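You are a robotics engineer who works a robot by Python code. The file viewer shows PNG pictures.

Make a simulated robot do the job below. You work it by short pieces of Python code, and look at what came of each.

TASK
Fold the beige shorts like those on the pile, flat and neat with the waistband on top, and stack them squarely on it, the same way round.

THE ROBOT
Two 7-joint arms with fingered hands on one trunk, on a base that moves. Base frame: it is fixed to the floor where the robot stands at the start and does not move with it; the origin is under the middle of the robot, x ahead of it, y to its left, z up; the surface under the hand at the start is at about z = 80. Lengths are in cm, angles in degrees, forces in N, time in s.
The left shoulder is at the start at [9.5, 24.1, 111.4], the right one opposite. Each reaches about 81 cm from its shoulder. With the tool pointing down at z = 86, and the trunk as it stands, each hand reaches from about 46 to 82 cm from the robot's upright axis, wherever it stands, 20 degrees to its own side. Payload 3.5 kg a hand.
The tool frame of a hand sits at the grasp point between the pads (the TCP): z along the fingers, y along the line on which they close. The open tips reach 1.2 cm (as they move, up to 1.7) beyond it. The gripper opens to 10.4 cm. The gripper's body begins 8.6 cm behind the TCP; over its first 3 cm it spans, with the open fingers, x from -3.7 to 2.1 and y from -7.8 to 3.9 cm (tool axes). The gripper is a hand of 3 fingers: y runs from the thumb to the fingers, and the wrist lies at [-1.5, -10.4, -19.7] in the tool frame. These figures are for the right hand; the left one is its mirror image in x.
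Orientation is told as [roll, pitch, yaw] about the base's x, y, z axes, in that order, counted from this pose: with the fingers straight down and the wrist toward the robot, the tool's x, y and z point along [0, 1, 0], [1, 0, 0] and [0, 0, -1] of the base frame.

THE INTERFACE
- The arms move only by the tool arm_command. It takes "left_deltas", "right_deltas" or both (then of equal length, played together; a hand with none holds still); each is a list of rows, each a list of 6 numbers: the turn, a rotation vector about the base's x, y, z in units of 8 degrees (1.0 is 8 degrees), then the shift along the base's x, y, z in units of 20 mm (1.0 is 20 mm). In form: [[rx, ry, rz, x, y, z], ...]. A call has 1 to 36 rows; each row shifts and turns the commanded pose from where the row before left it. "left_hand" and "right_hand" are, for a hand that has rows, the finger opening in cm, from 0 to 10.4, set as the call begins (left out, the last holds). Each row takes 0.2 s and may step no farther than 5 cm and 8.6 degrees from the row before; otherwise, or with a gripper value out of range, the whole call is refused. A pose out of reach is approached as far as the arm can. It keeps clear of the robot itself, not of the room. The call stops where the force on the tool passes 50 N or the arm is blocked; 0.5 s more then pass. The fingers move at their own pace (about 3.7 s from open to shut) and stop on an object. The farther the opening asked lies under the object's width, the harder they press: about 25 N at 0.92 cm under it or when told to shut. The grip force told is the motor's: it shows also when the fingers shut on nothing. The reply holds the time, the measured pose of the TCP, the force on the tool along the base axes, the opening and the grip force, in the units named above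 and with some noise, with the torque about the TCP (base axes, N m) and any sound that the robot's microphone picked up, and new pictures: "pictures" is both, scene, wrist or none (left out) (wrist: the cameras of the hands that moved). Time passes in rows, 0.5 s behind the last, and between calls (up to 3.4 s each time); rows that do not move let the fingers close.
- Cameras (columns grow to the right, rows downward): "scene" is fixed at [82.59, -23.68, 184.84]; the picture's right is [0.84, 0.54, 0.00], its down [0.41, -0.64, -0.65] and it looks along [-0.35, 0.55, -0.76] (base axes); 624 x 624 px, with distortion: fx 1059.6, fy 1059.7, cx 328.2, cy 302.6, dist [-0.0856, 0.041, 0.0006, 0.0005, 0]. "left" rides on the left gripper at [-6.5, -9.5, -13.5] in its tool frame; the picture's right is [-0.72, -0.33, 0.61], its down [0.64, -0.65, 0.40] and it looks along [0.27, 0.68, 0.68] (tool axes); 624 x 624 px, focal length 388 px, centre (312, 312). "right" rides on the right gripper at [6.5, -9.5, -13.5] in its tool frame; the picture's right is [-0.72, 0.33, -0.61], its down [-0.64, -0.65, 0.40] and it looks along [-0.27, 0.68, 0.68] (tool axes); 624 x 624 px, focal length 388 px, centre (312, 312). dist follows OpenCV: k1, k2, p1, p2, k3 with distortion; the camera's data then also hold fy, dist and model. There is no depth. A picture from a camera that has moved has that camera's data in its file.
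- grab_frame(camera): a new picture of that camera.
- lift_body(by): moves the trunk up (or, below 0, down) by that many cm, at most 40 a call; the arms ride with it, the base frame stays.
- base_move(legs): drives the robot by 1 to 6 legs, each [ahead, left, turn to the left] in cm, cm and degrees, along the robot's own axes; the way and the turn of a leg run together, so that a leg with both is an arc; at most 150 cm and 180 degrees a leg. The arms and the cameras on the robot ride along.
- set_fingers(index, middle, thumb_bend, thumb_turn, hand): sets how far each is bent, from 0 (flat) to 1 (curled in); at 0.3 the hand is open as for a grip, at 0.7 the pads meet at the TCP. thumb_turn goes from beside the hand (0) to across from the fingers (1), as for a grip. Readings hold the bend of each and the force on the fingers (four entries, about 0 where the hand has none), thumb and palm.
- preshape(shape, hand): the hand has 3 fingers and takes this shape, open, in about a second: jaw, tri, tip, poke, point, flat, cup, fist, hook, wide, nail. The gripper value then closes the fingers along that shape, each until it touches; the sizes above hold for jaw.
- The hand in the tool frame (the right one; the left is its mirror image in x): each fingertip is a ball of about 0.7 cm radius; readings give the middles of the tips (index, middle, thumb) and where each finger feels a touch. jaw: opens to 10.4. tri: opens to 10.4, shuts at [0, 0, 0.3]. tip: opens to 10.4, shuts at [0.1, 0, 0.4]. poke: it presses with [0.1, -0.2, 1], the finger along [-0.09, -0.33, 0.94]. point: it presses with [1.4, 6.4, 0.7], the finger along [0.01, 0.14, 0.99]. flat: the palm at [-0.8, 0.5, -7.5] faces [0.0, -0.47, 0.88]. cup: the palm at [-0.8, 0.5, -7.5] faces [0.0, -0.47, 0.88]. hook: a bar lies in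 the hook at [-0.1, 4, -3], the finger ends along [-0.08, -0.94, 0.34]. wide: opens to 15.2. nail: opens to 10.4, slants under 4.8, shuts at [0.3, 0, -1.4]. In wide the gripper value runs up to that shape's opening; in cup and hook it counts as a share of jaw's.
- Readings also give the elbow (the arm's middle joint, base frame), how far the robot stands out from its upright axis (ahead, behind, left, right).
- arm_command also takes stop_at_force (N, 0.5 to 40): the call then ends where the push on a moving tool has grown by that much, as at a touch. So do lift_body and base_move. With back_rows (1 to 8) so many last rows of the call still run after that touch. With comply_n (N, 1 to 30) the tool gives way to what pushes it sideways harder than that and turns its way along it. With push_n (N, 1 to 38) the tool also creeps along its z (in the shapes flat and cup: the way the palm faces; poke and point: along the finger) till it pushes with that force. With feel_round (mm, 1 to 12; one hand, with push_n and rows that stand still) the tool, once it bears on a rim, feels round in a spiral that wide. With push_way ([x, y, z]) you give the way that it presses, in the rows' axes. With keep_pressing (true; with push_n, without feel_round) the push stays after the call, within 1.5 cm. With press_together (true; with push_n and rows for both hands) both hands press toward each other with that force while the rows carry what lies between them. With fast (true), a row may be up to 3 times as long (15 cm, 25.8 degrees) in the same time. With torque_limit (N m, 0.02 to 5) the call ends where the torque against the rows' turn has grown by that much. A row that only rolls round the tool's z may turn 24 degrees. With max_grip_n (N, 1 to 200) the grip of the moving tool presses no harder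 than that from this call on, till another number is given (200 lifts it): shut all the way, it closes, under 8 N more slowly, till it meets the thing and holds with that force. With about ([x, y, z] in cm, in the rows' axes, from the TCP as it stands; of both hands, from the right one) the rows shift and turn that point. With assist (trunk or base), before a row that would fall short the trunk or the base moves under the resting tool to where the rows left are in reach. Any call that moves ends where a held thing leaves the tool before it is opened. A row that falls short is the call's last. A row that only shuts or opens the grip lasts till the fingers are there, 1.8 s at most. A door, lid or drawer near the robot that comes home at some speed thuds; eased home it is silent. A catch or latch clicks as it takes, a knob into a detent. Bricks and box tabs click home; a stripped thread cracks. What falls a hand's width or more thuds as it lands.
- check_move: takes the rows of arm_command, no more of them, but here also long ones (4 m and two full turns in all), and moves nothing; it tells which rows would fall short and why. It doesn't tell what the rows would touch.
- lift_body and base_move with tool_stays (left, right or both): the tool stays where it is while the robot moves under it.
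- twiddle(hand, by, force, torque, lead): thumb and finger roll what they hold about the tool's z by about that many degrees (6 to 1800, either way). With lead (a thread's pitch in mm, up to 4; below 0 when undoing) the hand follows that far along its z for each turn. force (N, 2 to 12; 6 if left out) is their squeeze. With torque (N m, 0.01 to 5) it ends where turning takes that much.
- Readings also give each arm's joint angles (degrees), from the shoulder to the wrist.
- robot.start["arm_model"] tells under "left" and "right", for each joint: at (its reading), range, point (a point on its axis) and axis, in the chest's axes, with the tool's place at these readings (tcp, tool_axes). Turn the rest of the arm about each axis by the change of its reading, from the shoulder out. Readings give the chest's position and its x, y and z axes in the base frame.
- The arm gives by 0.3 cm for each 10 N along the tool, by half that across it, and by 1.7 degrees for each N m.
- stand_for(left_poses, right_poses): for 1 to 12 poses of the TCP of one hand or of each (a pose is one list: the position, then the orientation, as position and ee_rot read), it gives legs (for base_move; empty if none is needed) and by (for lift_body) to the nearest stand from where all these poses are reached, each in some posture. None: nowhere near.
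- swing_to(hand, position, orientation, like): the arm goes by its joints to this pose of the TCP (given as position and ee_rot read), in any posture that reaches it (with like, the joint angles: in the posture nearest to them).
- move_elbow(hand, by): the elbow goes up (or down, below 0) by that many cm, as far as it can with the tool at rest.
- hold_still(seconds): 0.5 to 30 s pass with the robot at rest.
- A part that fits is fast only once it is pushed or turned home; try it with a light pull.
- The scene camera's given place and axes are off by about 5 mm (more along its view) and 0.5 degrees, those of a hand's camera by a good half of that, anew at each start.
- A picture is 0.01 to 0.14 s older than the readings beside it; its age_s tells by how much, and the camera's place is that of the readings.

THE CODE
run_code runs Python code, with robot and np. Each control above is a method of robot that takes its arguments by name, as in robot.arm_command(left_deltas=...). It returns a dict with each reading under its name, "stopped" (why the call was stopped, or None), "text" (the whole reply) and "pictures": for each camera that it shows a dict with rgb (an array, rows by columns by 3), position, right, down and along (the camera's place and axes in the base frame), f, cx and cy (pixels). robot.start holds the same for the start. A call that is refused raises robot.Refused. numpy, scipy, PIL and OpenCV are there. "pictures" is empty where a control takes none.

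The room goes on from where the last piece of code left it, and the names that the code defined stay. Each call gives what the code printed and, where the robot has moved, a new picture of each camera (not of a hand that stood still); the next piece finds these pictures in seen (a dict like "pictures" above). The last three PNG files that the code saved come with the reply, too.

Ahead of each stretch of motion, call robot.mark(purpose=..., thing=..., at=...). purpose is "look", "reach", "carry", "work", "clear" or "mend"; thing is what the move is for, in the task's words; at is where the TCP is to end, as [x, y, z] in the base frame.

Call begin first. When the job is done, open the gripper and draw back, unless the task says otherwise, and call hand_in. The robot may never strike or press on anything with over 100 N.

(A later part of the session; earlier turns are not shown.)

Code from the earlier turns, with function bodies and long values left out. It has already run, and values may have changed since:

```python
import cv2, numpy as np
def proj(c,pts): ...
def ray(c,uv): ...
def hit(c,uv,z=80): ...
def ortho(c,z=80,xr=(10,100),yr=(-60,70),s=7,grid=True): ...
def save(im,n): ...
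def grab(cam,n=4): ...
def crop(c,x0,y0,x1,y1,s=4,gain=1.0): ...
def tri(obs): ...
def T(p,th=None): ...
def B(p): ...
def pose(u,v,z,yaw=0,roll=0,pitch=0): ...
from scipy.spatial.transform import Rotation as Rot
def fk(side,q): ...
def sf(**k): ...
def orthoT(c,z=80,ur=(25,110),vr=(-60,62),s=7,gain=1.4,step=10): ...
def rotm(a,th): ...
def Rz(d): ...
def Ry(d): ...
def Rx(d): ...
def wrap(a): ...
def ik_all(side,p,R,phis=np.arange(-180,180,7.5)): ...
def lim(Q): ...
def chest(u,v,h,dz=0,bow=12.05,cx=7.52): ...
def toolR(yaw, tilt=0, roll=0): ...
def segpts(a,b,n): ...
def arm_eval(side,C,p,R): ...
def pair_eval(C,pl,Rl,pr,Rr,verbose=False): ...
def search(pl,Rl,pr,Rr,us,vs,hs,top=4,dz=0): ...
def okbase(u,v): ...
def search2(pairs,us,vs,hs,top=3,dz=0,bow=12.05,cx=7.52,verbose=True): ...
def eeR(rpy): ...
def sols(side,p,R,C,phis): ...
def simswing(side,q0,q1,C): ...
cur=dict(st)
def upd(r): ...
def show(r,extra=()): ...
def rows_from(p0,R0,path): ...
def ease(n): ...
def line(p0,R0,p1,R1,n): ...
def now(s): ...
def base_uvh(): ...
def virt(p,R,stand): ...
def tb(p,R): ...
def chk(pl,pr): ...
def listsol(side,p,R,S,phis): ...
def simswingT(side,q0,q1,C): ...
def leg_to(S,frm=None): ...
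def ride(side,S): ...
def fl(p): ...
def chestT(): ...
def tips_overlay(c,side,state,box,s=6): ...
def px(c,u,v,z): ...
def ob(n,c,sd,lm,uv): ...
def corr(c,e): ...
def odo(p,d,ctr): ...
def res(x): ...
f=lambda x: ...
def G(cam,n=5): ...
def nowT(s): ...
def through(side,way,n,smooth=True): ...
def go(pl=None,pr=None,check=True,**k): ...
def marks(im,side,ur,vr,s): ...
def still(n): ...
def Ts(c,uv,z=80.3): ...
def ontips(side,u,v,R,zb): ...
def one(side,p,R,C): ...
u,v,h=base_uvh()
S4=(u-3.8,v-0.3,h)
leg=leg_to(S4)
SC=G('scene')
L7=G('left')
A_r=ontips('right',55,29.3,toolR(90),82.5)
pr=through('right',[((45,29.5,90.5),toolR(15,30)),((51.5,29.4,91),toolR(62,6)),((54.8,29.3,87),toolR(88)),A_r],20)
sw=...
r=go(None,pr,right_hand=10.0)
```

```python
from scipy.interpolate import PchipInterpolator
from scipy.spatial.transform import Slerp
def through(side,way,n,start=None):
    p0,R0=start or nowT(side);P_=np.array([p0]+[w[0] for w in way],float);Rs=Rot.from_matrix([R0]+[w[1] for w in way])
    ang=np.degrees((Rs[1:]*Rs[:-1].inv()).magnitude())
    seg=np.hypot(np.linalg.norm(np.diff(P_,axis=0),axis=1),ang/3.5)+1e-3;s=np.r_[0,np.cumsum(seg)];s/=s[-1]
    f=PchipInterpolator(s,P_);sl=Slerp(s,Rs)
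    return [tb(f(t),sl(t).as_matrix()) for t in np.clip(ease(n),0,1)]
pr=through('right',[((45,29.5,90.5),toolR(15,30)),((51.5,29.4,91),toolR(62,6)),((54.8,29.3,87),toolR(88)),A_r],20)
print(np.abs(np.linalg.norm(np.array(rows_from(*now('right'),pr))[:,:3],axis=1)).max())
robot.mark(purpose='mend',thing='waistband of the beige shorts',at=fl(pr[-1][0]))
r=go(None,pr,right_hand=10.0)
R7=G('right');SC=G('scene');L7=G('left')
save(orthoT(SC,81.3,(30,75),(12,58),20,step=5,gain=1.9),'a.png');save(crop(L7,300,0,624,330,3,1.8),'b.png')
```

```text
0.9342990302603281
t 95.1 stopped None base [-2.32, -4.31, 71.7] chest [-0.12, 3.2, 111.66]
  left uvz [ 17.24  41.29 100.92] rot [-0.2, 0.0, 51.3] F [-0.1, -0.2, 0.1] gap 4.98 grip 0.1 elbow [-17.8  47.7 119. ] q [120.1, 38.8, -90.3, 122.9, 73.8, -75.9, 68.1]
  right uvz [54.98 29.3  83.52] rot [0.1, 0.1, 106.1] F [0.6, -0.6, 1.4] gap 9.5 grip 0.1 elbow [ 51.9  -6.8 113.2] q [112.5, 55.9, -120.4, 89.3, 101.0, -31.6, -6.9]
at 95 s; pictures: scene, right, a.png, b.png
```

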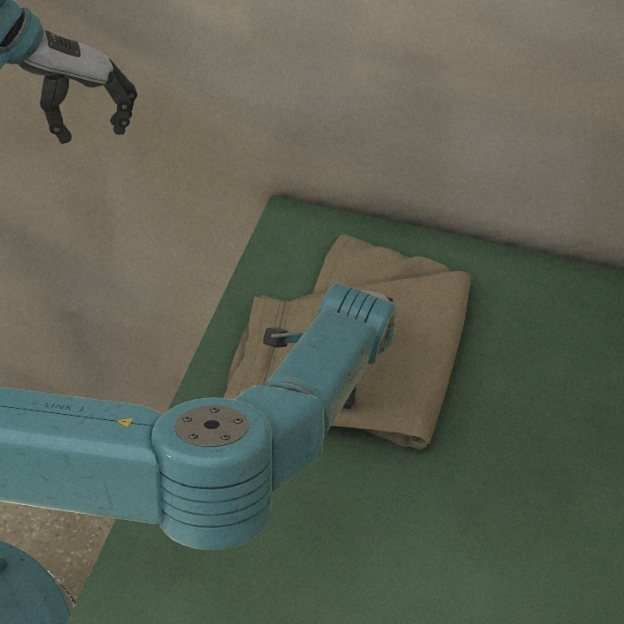

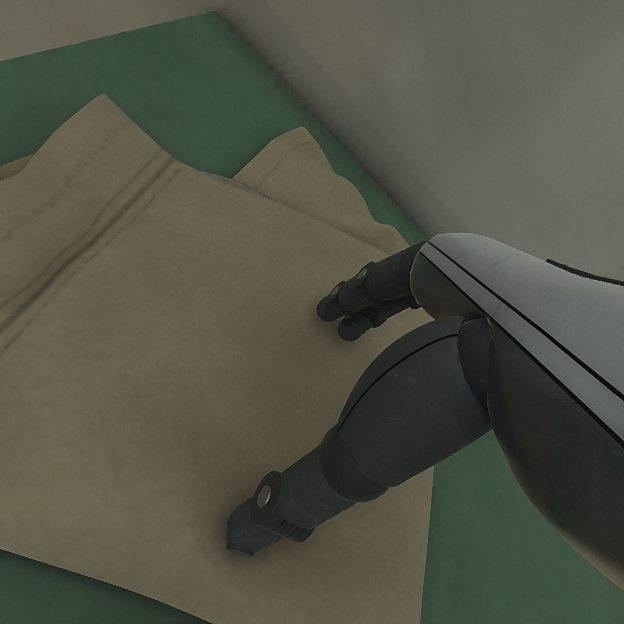

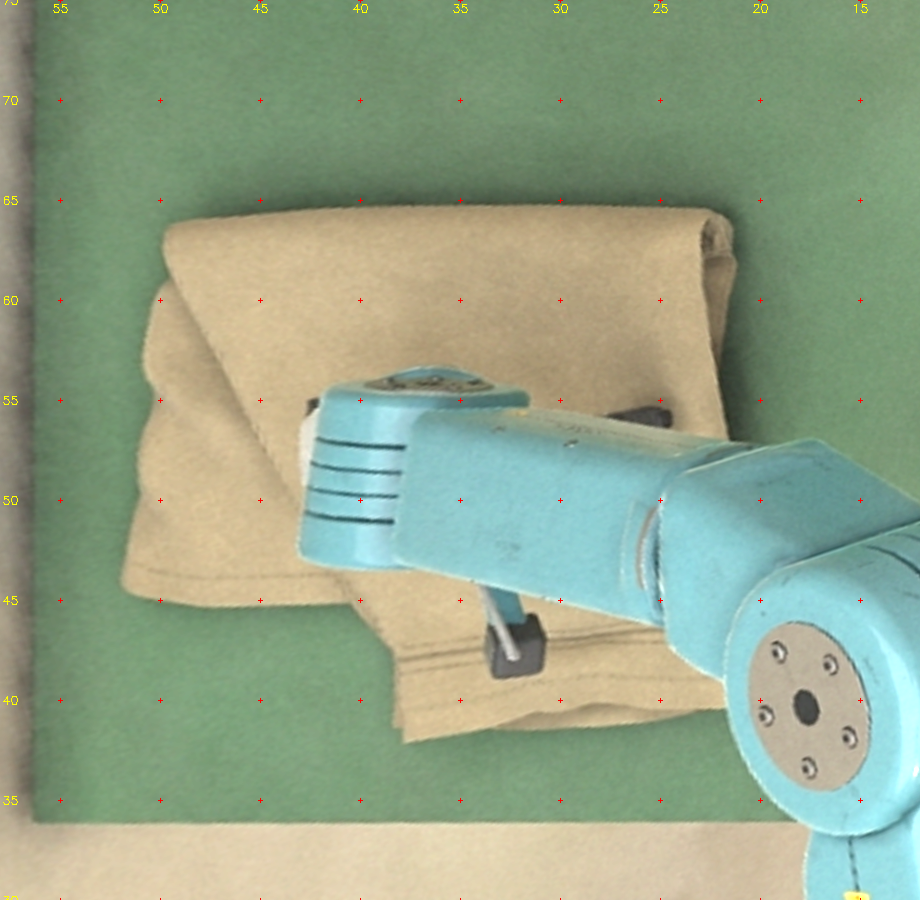

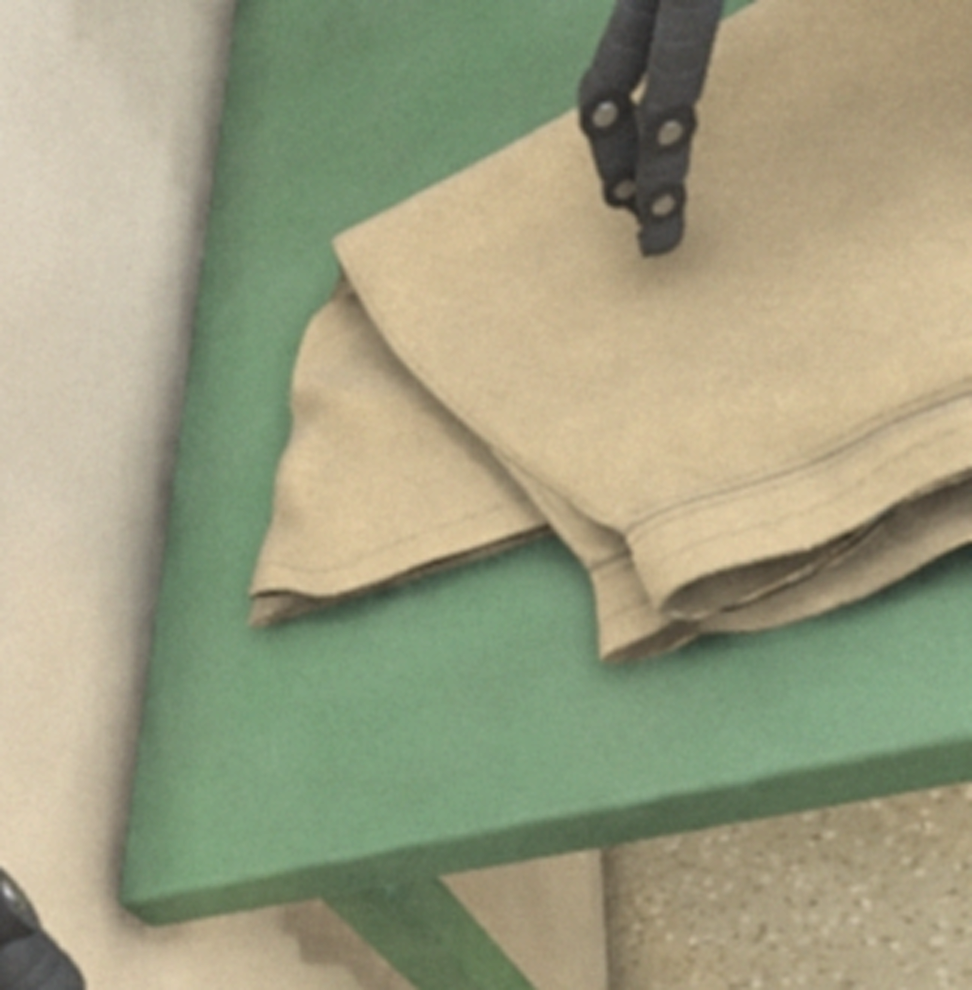

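```python
pr=through('right',[((57,30.5,87.5),toolR(62)),((63.8,33.5,87.3),toolR(0))],15)
print(np.abs(np.linalg.norm(np.array(rows_from(*now('right'),pr))[:,:3],axis=1)).max())
robot.mark(purpose='reach',thing='folded beige shorts',at=fl(B([63.8,33.5,82])))
r=go(None,pr,right_hand=5.2)
R8=G('right');SC=G('scene');L8=G('left')
save(orthoT(SC,82,(30,75),(12,58),20,step=5,gain=1.9),'a.png')
save(marks(orthoT(R8,82.5,(48,76),(15,55),24,step=2,gain=2.2),'right',(48,76),(15,55),24),'b.png')
save(crop(L8,300,0,624,330,3,1.8),'c.png')
```

```text
0.9547522019341529
t 98.5 stopped None base [-2.31, -4.31, 71.7] chest [-0.11, 3.18, 111.69]
  left uvz [ 17.24  41.28 100.94] rot [-0.2, 0.0, 51.3] F [0.0, -0.2, -0.1] gap 4.98 grip 0.0 elbow [-17.8  47.7 119.1] q [120.1, 38.8, -90.4, 122.9, 73.8, -75.9, 68.1]
  right uvz [63.81 33.48 87.34] rot [-0.2, 0.2, 16.0] F [-0.1, -0.6, 0.8] gap 5.17 grip 0.0 elbow [ 48.    5.6 114.6] q [112.1, 30.8, -119.3, 64.7, 70.2, -72.8, 96.2]
at 98 s; pictures: scene, right, a.png, b.png, c.png
```

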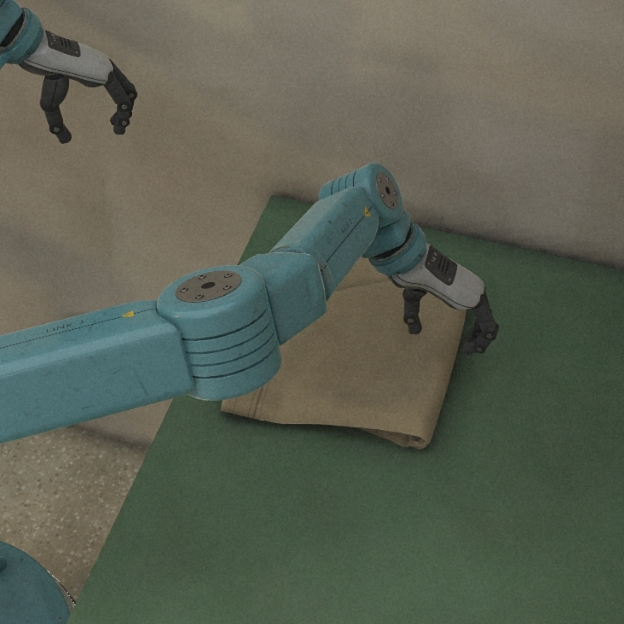

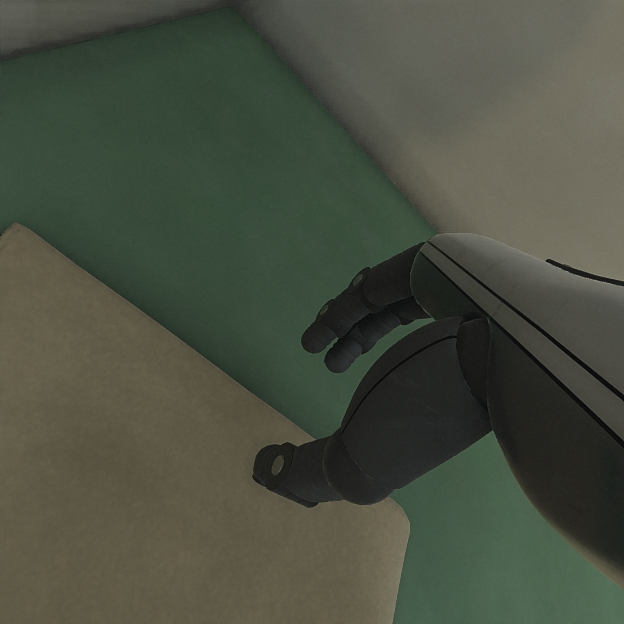

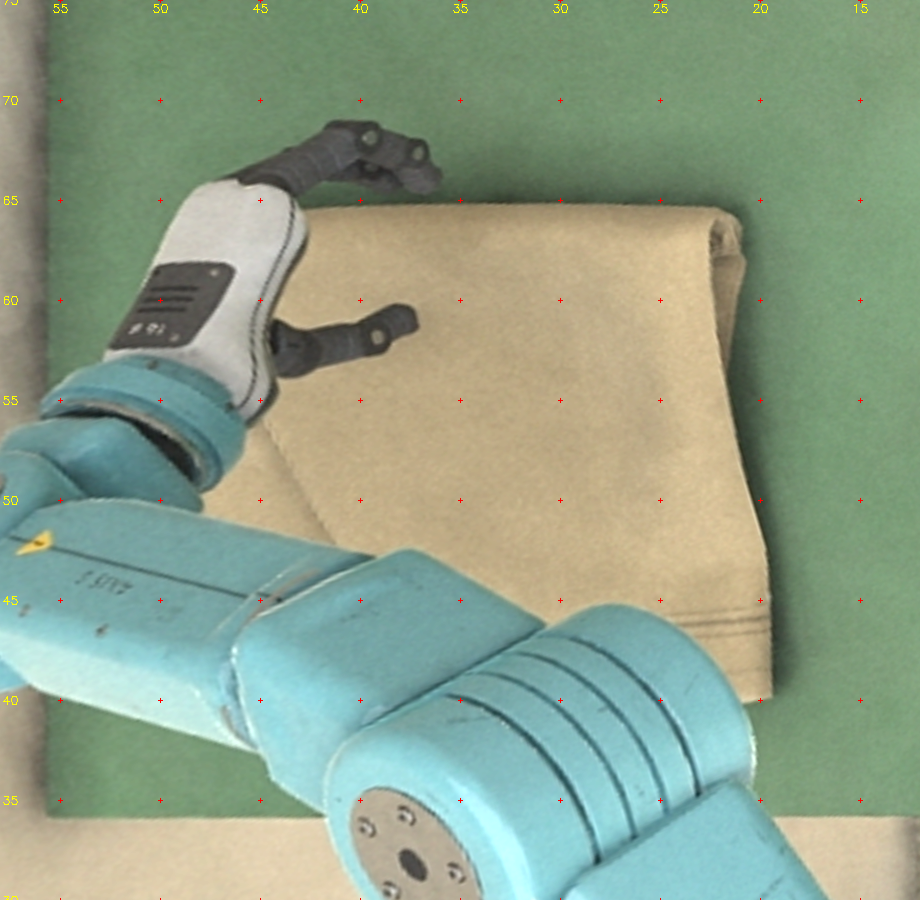

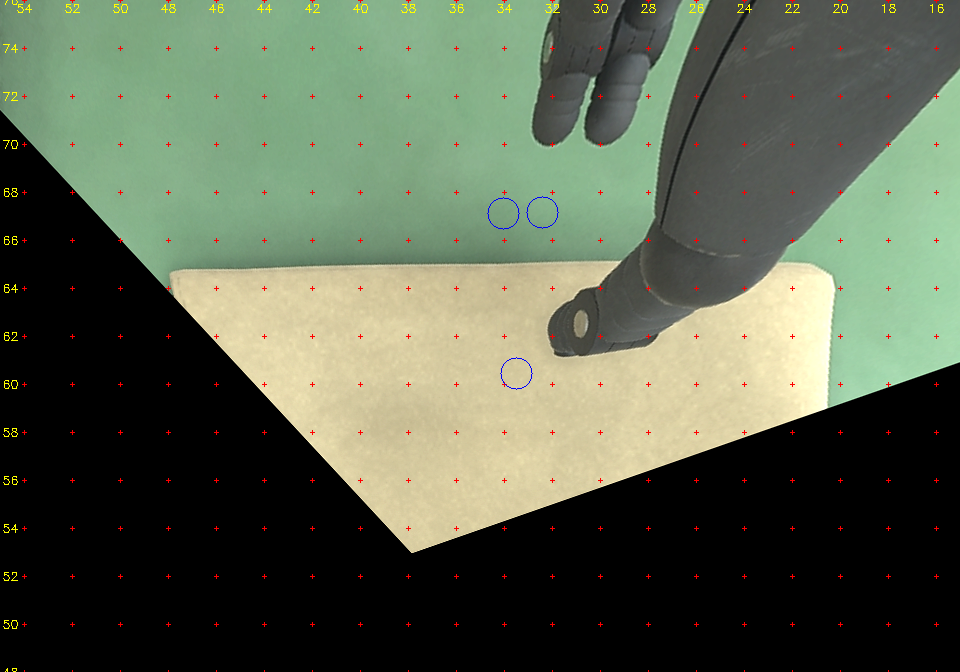

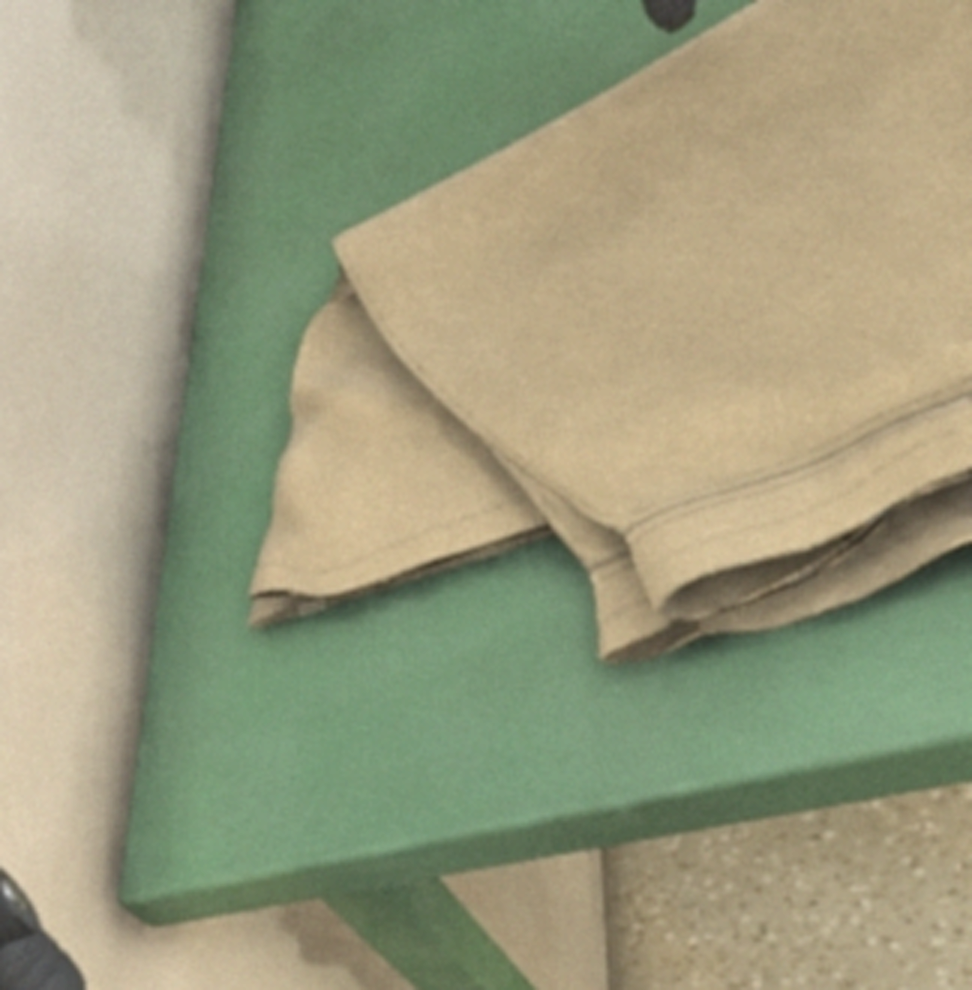

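```python
pr=through('right',[((63.6,34.1,85),toolR(0,-4)),((63.4,34.1,82.6),toolR(0,-6))],6)
robot.mark(purpose='reach',thing='folded beige shorts',at=fl(B([63.4,34.1,81.6])))
r=upd(robot.arm_command(right_deltas=rows_from(*now('right'),pr)+still(11),push_n=8));show(r);print(r['right_wrist_torque'])
R8=G('right');SC=G('scene')
save(crop(SC,380,250,540,470,5,2.0),'a.png')
```

```text
t 102.5 stopped None base [-2.32, -4.31, 71.7] chest [-0.16, 3.13, 111.7]
  left uvz [ 17.18  41.25 100.96] rot [-0.2, 0.0, 51.3] F [0.0, -0.1, -0.3] gap 4.98 grip 0.1 elbow [-17.8  47.7 119. ] q [120.0, 38.8, -90.4, 122.9, 73.8, -75.9, 68.1]
  right uvz [63.41 34.16 81.59] rot [0.3, 5.7, 16.5] F [1.4, -0.1, 8.0] gap 5.21 grip 0.0 elbow [ 47.3   7.1 110.8] q [103.7, 28.3, -115.8, 55.3, 72.7, -67.4, 91.3]
[0.01, 0.09, 0.08]
at 102 s; pictures: scene, right, a.png
```

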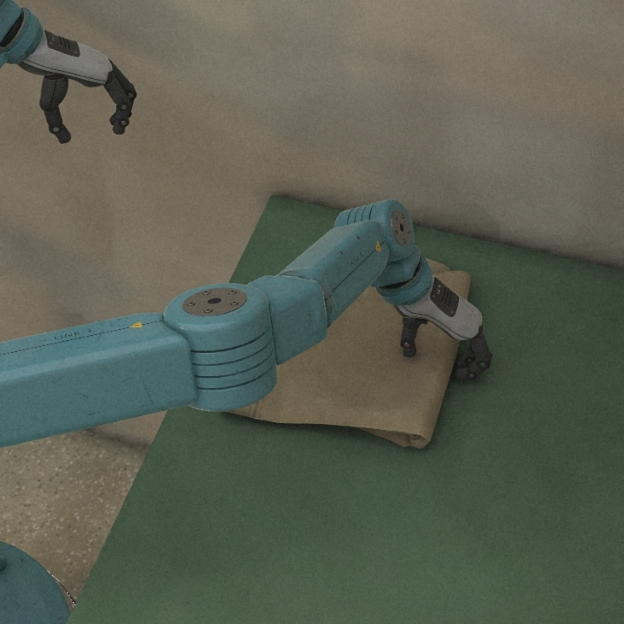

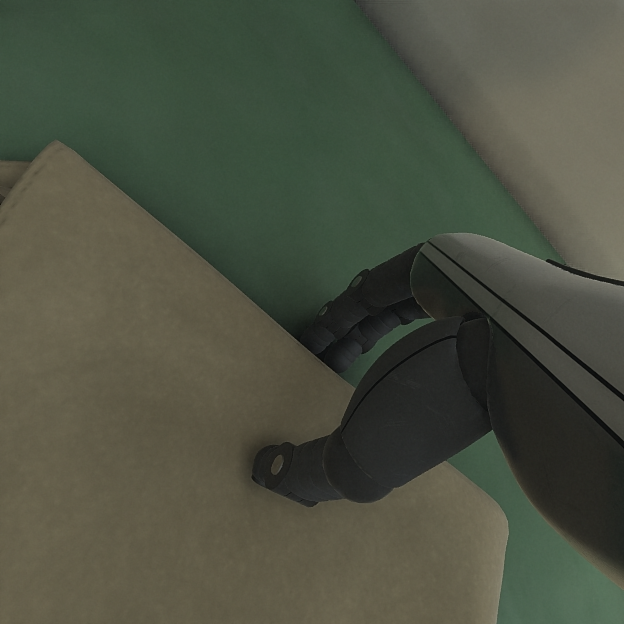

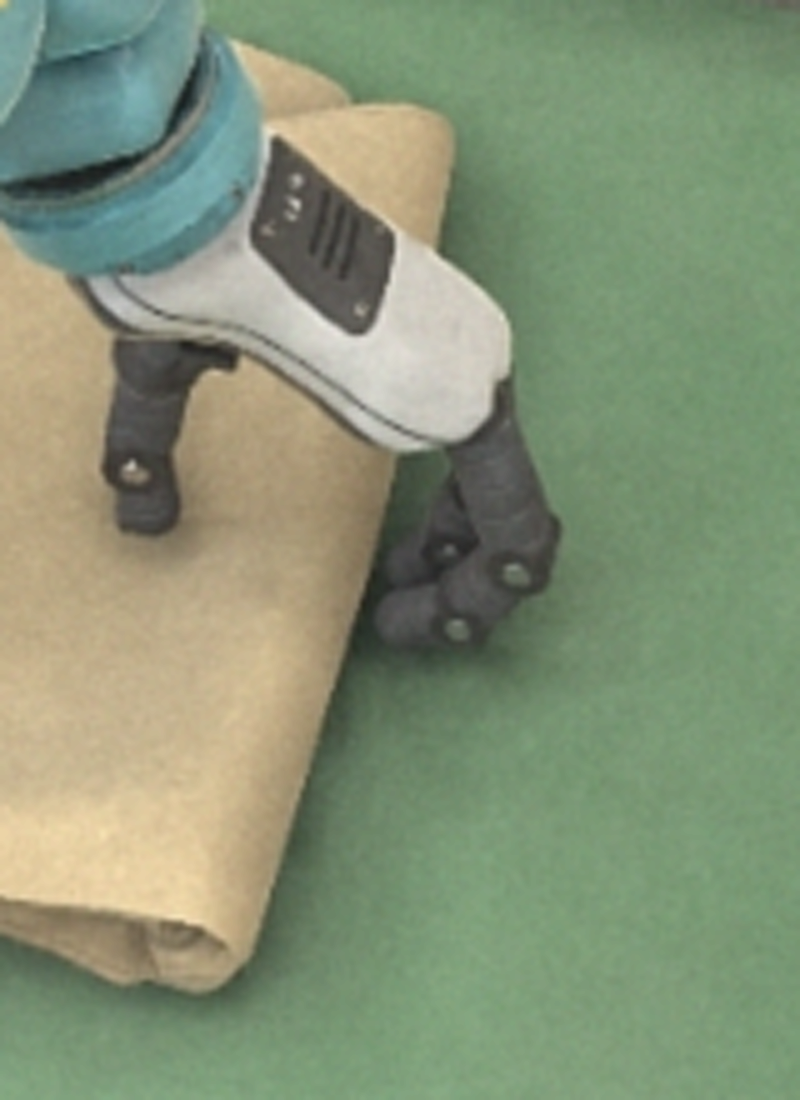

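```python
robot.mark(purpose='work',thing='folded beige shorts',at=fl(cur['right_position']))
r=upd(robot.arm_command(right_deltas=still(11),right_hand=0,push_n=7));show(r);print(r['right_fingertips'])
R8=G('right');SC=G('scene')
save(crop(SC,380,250,540,470,5,2.0),'a.png')
```

```text
t 107.3 stopped None base [-2.32, -4.31, 71.7] chest [-0.18, 3.14, 111.7]
  left uvz [ 17.17  41.26 100.97] rot [-0.2, 0.0, 51.3] F [-0.4, -0.2, -0.3] gap 4.98 grip 0.1 elbow [-17.8  47.7 119.1] q [120.0, 38.8, -90.4, 122.9, 73.8, -75.9, 68.1]
  right uvz [63.21 34.19 81.76] rot [0.2, 6.1, 16.5] F [-1.0, -1.0, 7.9] gap 0.0 grip 24.9 elbow [ 47.4   7.1 110.9] q [103.8, 28.3, -115.5, 55.4, 73.0, -67.8, 91.0]
[[0.62, -0.25, 0.23], [-1.16, -0.09, 0.24], [0.02, -2.54, 0.33]]
at 107 s; pictures: scene, right, a.png
```

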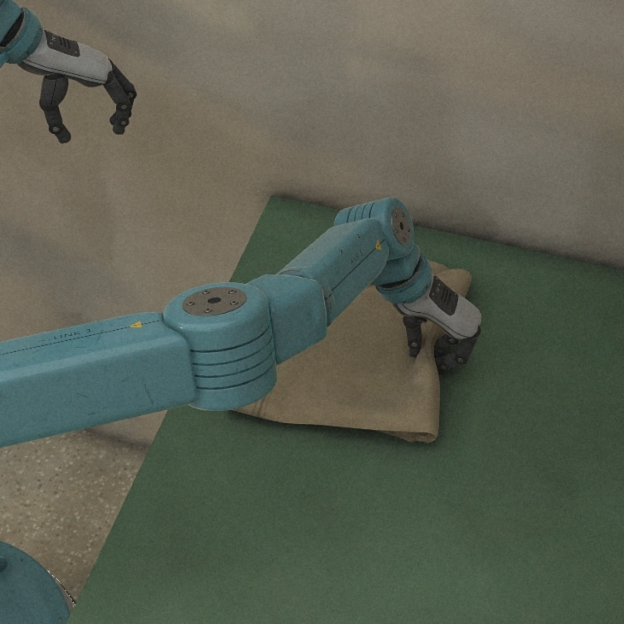

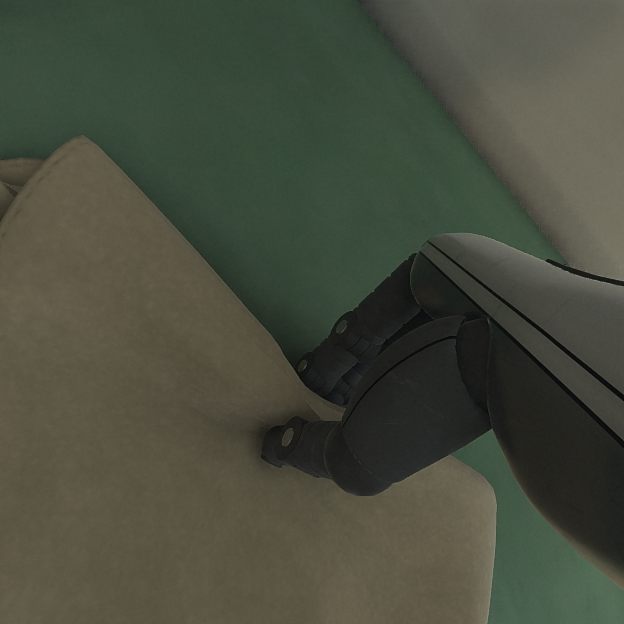

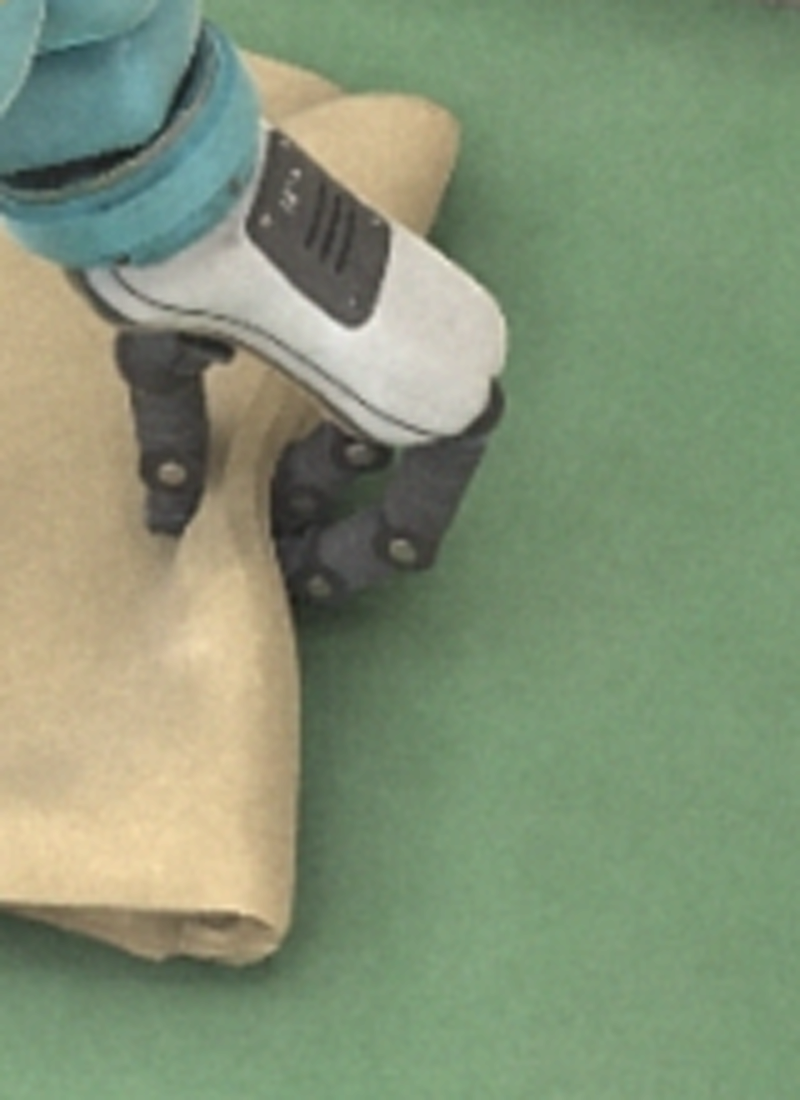

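```python
pr=through('right',[((62.8,34.2,87),toolR(0,-6)),((60,34.2,95),toolR(0,-6))],9)
robot.mark(purpose='carry',thing='folded beige shorts',at=fl(pr[-1][0]))
r=go(None,pr)
R8=G('right');SC=G('scene');L8=G('left')
save(crop(SC,260,180,540,470,3,2.0),'a.png');save(crop(L8,300,0,624,330,3,1.8),'c.png')
```

```text
t 109.6 stopped None base [-2.32, -4.31, 71.7] chest [-0.11, 3.23, 111.61]
  left uvz [ 17.25  41.3  100.94] rot [-0.2, 0.0, 51.3] F [-0.4, -0.4, -0.2] gap 4.98 grip 0.0 elbow [-17.8  47.7 119. ] q [120.2, 38.8, -90.3, 122.9, 74.0, -76.0, 68.0]
  right uvz [60.21 34.09 94.66] rot [0.0, 5.7, 16.4] F [0.7, -0.4, -1.1] gap 0.0 grip 24.9 elbow [ 47.8   5.  117.7] q [118.4, 31.6, -112.1, 67.4, 76.5, -82.8, 91.1]
at 110 s; pictures: scene, right, a.png, c.png
```

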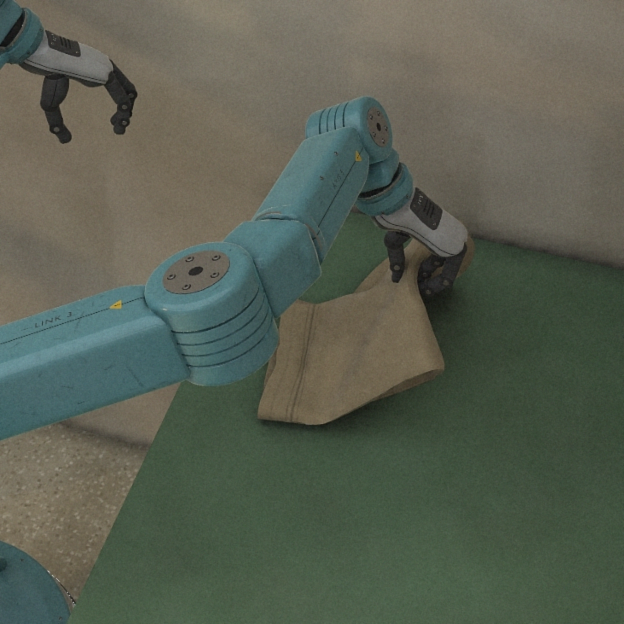

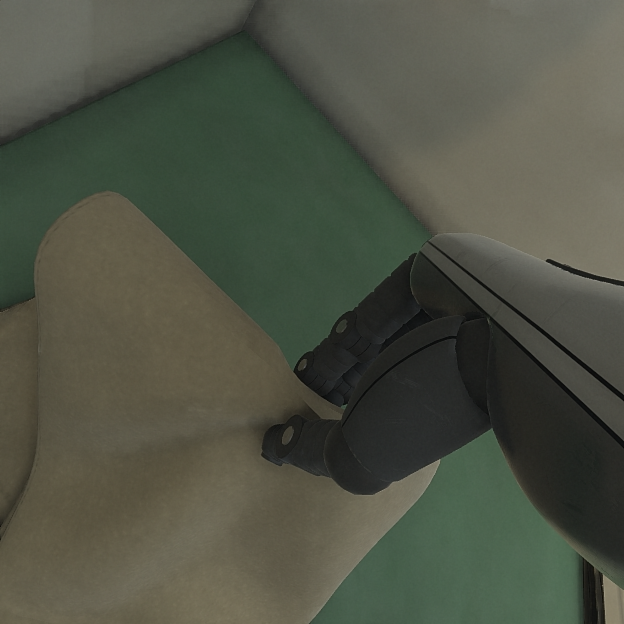

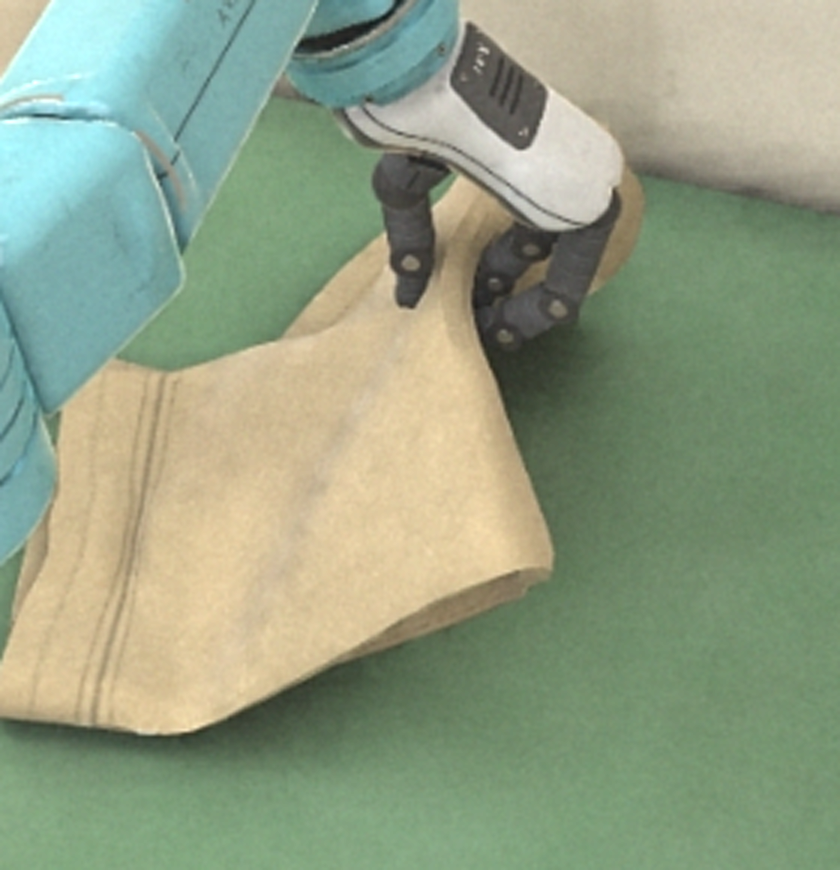

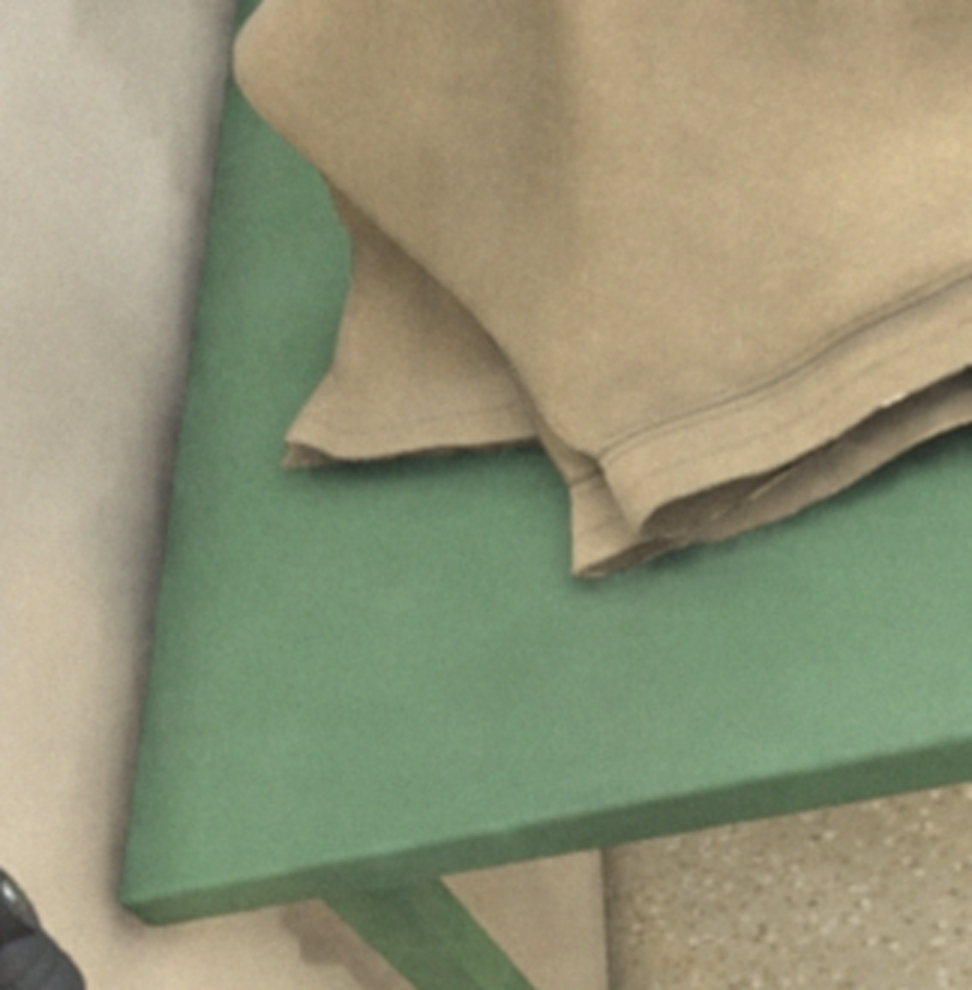

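```python
pr=through('right',[((58,33.3,102),toolR(0,-6)),((57.5,31.5,108.5),toolR(-4,-6))],9)
robot.mark(purpose='carry',thing='folded beige shorts',at=fl(pr[-1][0]))
r=go(None,pr)
R8=G('right');SC=G('scene');L8=G('left')
save(crop(SC,280,120,560,450,3,2.0),'a.png');save(crop(L8,300,0,624,330,3,1.8),'c.png')
```

```text
t 112.3 stopped None base [-2.32, -4.31, 71.7] chest [-0.08, 3.24, 111.65]
  left uvz [ 17.27  41.32 100.88] rot [-0.2, 0.1, 51.3] F [0.1, -0.3, 0.1] gap 4.98 grip 0.1 elbow [-17.8  47.7 119. ] q [120.1, 38.8, -90.4, 122.9, 73.8, -75.9, 68.1]
  right uvz [ 57.52  31.56 108.35] rot [-0.1, 6.1, 11.9] F [-0.1, -0.1, -1.4] gap 0.0 grip 24.7 elbow [ 46.1   3.3 124.2] q [132.6, 30.9, -109.1, 67.6, 83.6, -98.3, 89.1]
at 115 s; pictures: scene, right, a.png, c.png
```

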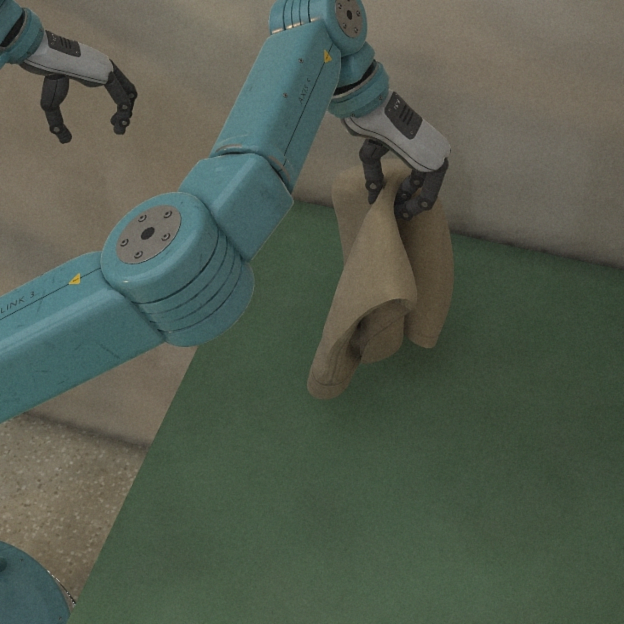

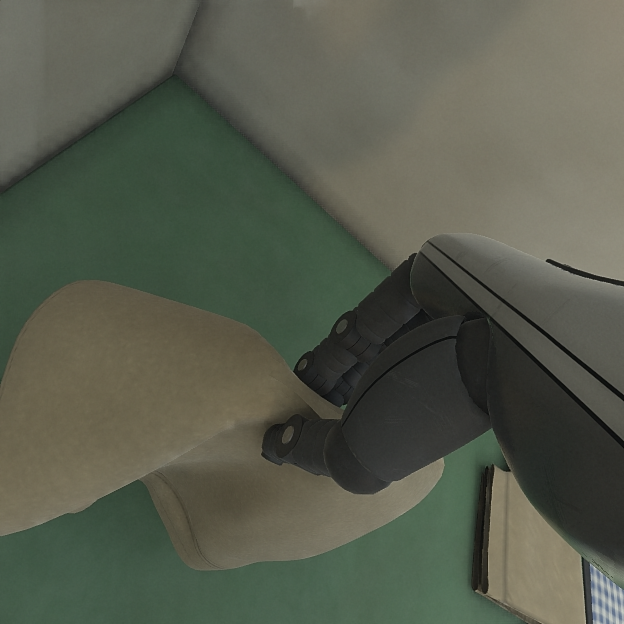

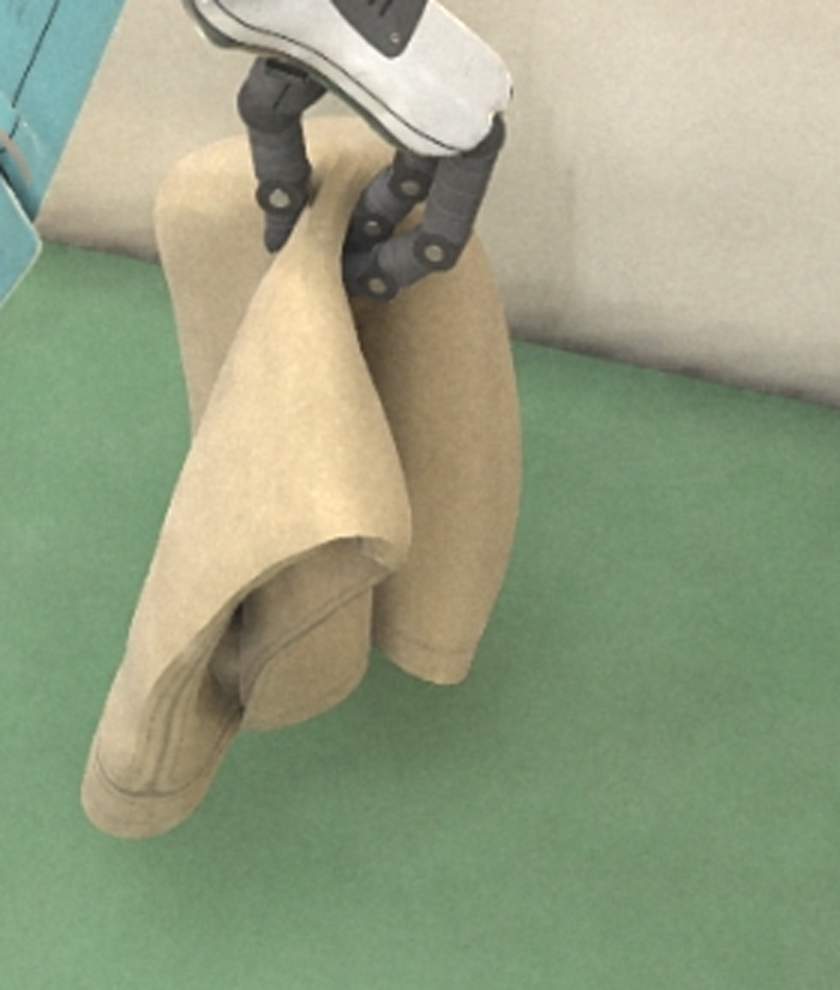

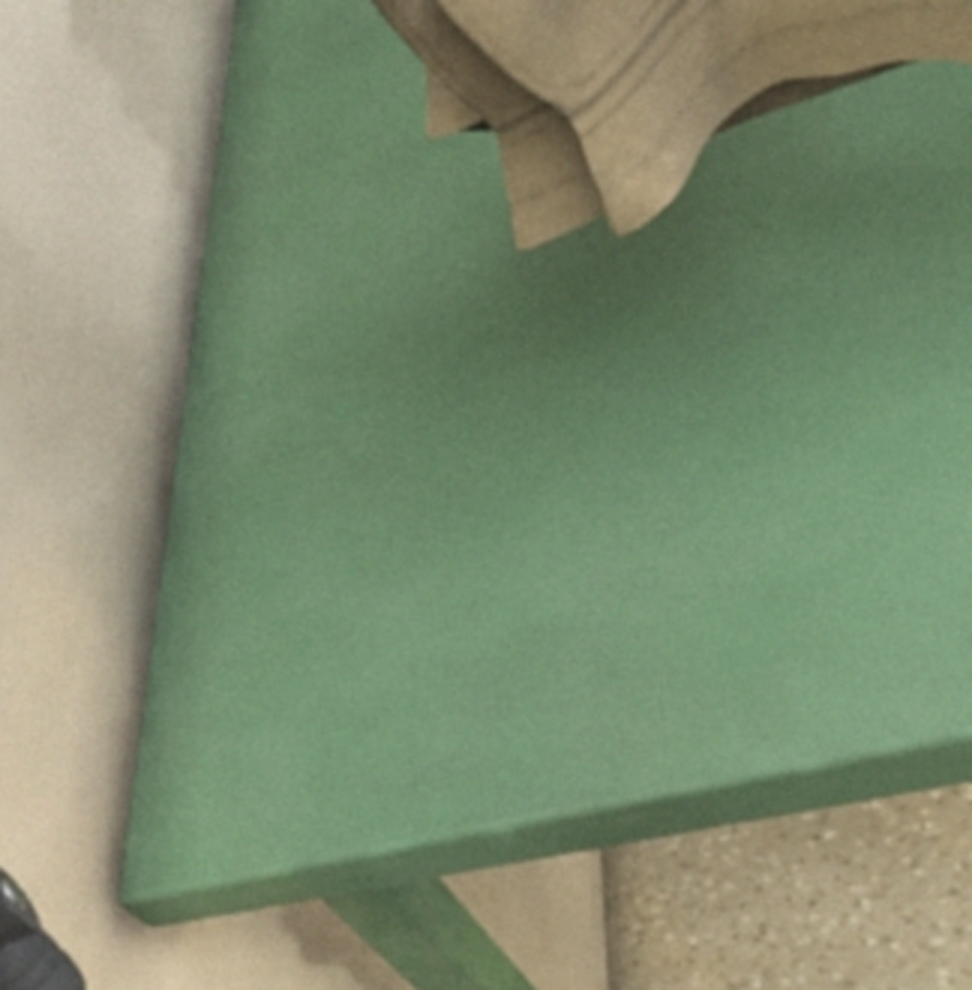

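```python
def score1(side,p,R,C):
    A=arm_eval(side,C,np.array(p,float),R)
    if A is None: return -99
    ok=(A['Q'][:,5]<0)&(np.abs(A['Q'][:,1])<80)&(A['ph']>45)
    return np.where(ok,np.minimum.reduce([A['body'],A['wall'],A['tab'],A['lim']/2,np.full(len(ok),(58.3-A['d'])*3)]),-99).max()
u0,v0,h0=base_uvh()
def ridep(p,S): return Rz(S[2]-h0)@(np.array(p)-[u0,v0,0])+[S[0],S[1],0]
eL=T(cur['left_elbow']);pL=T(cur['left_position'])
for tl in (-15,-30):
  for v1 in (8,0):
    PP=[(76,v1,108),(76,v1-16,97),(76,-28,96),(76,-44,85.5)]
    out=[]
    for u in range(6,19,3):
        for v in range(-25,8,3):
            for h in range(-10,70,5):
                S=(u,v,h)
                if ridep(eL,S)[1]>48: continue
                C=chest(*S);s=99
                for p in PP:
                    s=min(s,score1('right',p,toolR(-90,tl),C))
                    if s<-50: break
                out.append((round(s,1),u,v,h))
    out.sort(reverse=True);print(tl,v1,[tuple(float(x) for x in o) for o in out[:5]])
    S=out[0][1:];print(' left hand',ridep(pL,S).round(0),'elbow',ridep(eL,S).round(0),'right ride',ridep(T(cur['right_position']),S).round(0))
    for p in PP: one('right',p,toolR(-90,tl),chest(*S))
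```

```text
-15 8 [(3.4, 18.0, -4.0, 25.0), (3.1, 15.0, -4.0, 25.0), (2.9, 15.0, -7.0, 30.0), (2.6, 18.0, -4.0, 20.0), (2.6, 18.0, -7.0, 25.0)]
 left hand [ 59.  24. 101.] elbow [ 32.  47. 119.] right ride [ 88.  -5. 108.]
(76, 8, 108) score 4.6 [ 142.    0. -137.   53.  136. -105.  147.] phi 150.0 range 135.0 157.5 d 54.5 body 4.6 elbow [ 58. -10. 129.]
(76, -8, 97) score 5.3 [ 144.   34. -136.   97.  115.  -90.  159.] phi 127.5 range 97.5 135.0 d 42.8 body 11.6 elbow [ 62. -27. 127.]
(76, -28, 96) score 3.4 [ 148.   75. -130.  109.   88. -108.  143.] phi 90.0 range 90.0 90.0 d 38.3 body 16.8 elbow [ 56. -44. 117.]
(76, -44, 85.5) score 6.9 [ -30.   79.   43.  100.   62. -101.  115.] phi 75.0 range 60.0 172.5 d 41.7 body 17.1 elbow [ 48. -49. 107.]
-15 0 [(5.7, 18.0, -7.0, 25.0), (5.6, 18.0, -1.0, 15.0), (5.1, 15.0, -4.0, 20.0), (4.9, 15.0, -1.0, 15.0), (4.7, 18.0, -7.0, 20.0)]
 left hand [ 59.  21. 101.] elbow [ 32.  44. 119.] right ride [ 88.  -8. 108.]
(76, 0, 108) score 6.2 [ 146.   11. -134.   67.  131. -103.  150.] phi 142.5 range 127.5 150.0 d 51.5 body 6.5 elbow [ 59. -18. 131.]
(76, -16, 97) score 6.3 [ 140.   47. -128.  103.  105.  -98.  159.] phi 112.5 range 97.5 120.0 d 40.8 body 13.9 elbow [ 62. -36. 124.]
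(76, -28, 96) score 5.7 [ 150.   69. -135.  109.   93. -104.  148.] phi 97.5 range 90.0 97.5 d 38.3 body 16.3 elbow [ 58. -45. 119.]
(76, -44, 85.5) score 8.5 [-46.  84.  53. 103.  68. -98. 123.] phi 82.5 range 67.5 172.5 d 40.5 body 17.2 elbow [ 50. -52. 110.]
-30 8 [(7.0, 12.0, -4.0, 25.0), (6.7, 15.0, -7.0, 25.0), (6.6, 18.0, -4.0, 20.0), (6.3, 18.0, -1.0, 15.0), (6.1, 15.0, -4.0, 20.0)]
 left hand [ 53.  24. 101.] elbow [ 26.  47. 119.] right ride [ 82.  -5. 108.]
(76, 8, 108) score 7.0 [ 134.   10. -123.   45.  125. -101.  142.] phi 127.5 range 97.5 150.0 d 55.8 body 7.2 elbow [ 56. -13. 126.]
(76, -8, 97) score 11.3 [ 130.   47. -117.   86.  105.  -91.  149.] phi 105.0 range 75.0 127.5 d 46.3 body 14.1 elbow [ 58. -31. 121.]
(76, -28, 96) score 7.5 [ 146.   74. -132.   91.   96.  -95.  128.] phi 90.0 range 67.5 90.0 d 44.8 body 16.7 elbow [ 51. -44. 117.]
(76, -44, 85.5) score 14.0 [ 45.  87. -37.  75.  82. -87. 102.] phi 82.5 range 37.5 82.5 d 49.5 body 17.3 elbow [ 47. -48. 110.]
-30 0 [(8.8, 12.0, -7.0, 25.0), (8.6, 15.0, -4.0, 20.0), (8.4, 18.0, -1.0, 15.0), (8.2, 12.0, -4.0, 20.0), (8.1, 18.0, -4.0, 20.0)]
 left hand [ 53.  21. 101.] elbow [ 26.  44. 119.] right ride [ 82.  -8. 108.]
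(76, 0, 108) score 8.8 [ 140.   19. -128.   59.  127.  -97.  143.] phi 127.5 range 97.5 142.5 d 53.3 body 8.8 elbow [ 56. -22. 128.]
(76, -16, 97) score 11.0 [ 136.   53. -125.   90.  106.  -90.  145.] phi 105.0 range 75.0 120.0 d 45.1 body 14.7 elbow [ 56. -38. 121.]
(76, -28, 96) score 9.5 [ 138.   71. -123.   92.   96.  -96.  132.] phi 90.0 range 67.5 97.5 d 44.5 body 16.6 elbow [ 52. -46. 117.]
(76, -44, 85.5) score 13.6 [ 57.  87. -48.  80.  82. -88. 108.] phi 82.5 range 45.0 90.0 d 48.2 body 17.3 elbow [ 47. -50. 110.]
at 115 s; pictures: none, as the robot has not moved
```

```python
def sim_legs(stands):
    S=base_uvh();out=[];legs=[]
    for S_ in stands:
        a,b,c=leg_to(S_,S);legs.append([a,b,c]);p=np.array([S[0],S[1],0.]);h=S[2]
        for i in range(40):
            p=p+Rz(h+c/80)@np.array([a,b,0])/40;h+=c/40;out.append((p[0],p[1],h))
        S=S_
    return legs,out
for stands in [[(16,-4,15)],[(16,-9,17)],[(5,-8,35),(16,-5,15)]]:
    legs,o=sim_legs(stands);print(stands,'left elbow max v',max(ridep(eL,S)[1] for S in o).round(1))
Sa=(16,-5,15)
PP=[((76,3,108),-90,-20),((76,-11,96),-90,-25),((76,-28,94),-90,-25),((76,-44,85.5),-90,-25)]
for p,y,tl in PP: one('right',p,toolR(y,tl),chest(*Sa))
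p1,R1_=virt(PP[0][0],toolR(-90,-20),Sa);print(T(p1))
pr=through('right',[(T(p1),Rz(-16.2)@R1_)],14)
rest=[]
for (pa,ya,ta),(pb,yb,tb_) in zip(PP[:-1],PP[1:]): rest+=line(*virt(pa,toolR(ya,ta),Sa),*virt(pb,toolR(yb,tb_),Sa),6)
chk(None,pr+rest)
```

```text
[(16, -4, 15)] left elbow max v 51.1
[(16, -9, 17)] left elbow max v 49.3
[(5, -8, 35), (16, -5, 15)] left elbow max v 47.9
(76, 3, 108) score 3.6 [ 134.   -6. -127.   38.  129. -107.  137.] phi 142.5 range 127.5 157.5 d 56.8 body 3.6 elbow [ 55. -14. 126.]
(76, -11, 96) score 10.8 [ 132.   30. -123.   86.  111.  -87.  150.] phi 120.0 range 90.0 135.0 d 46.5 body 11.4 elbow [ 58. -32. 123.]
(76, -28, 94) score 10.2 [ 127.   60. -115.   95.   94.  -95.  137.] phi 97.5 range 75.0 112.5 d 43.4 body 15.7 elbow [ 54. -45. 118.]
(76, -44, 85.5) score 14.2 [ 108.   77. -104.   86.   81.  -87.  114.] phi 90.0 range 52.5 105.0 d 46.5 body 17.0 elbow [ 48. -51. 112.]
[ 36.99844053  41.55852421 108.        ]
every row is in reach
at 115 s; pictures: scene
```

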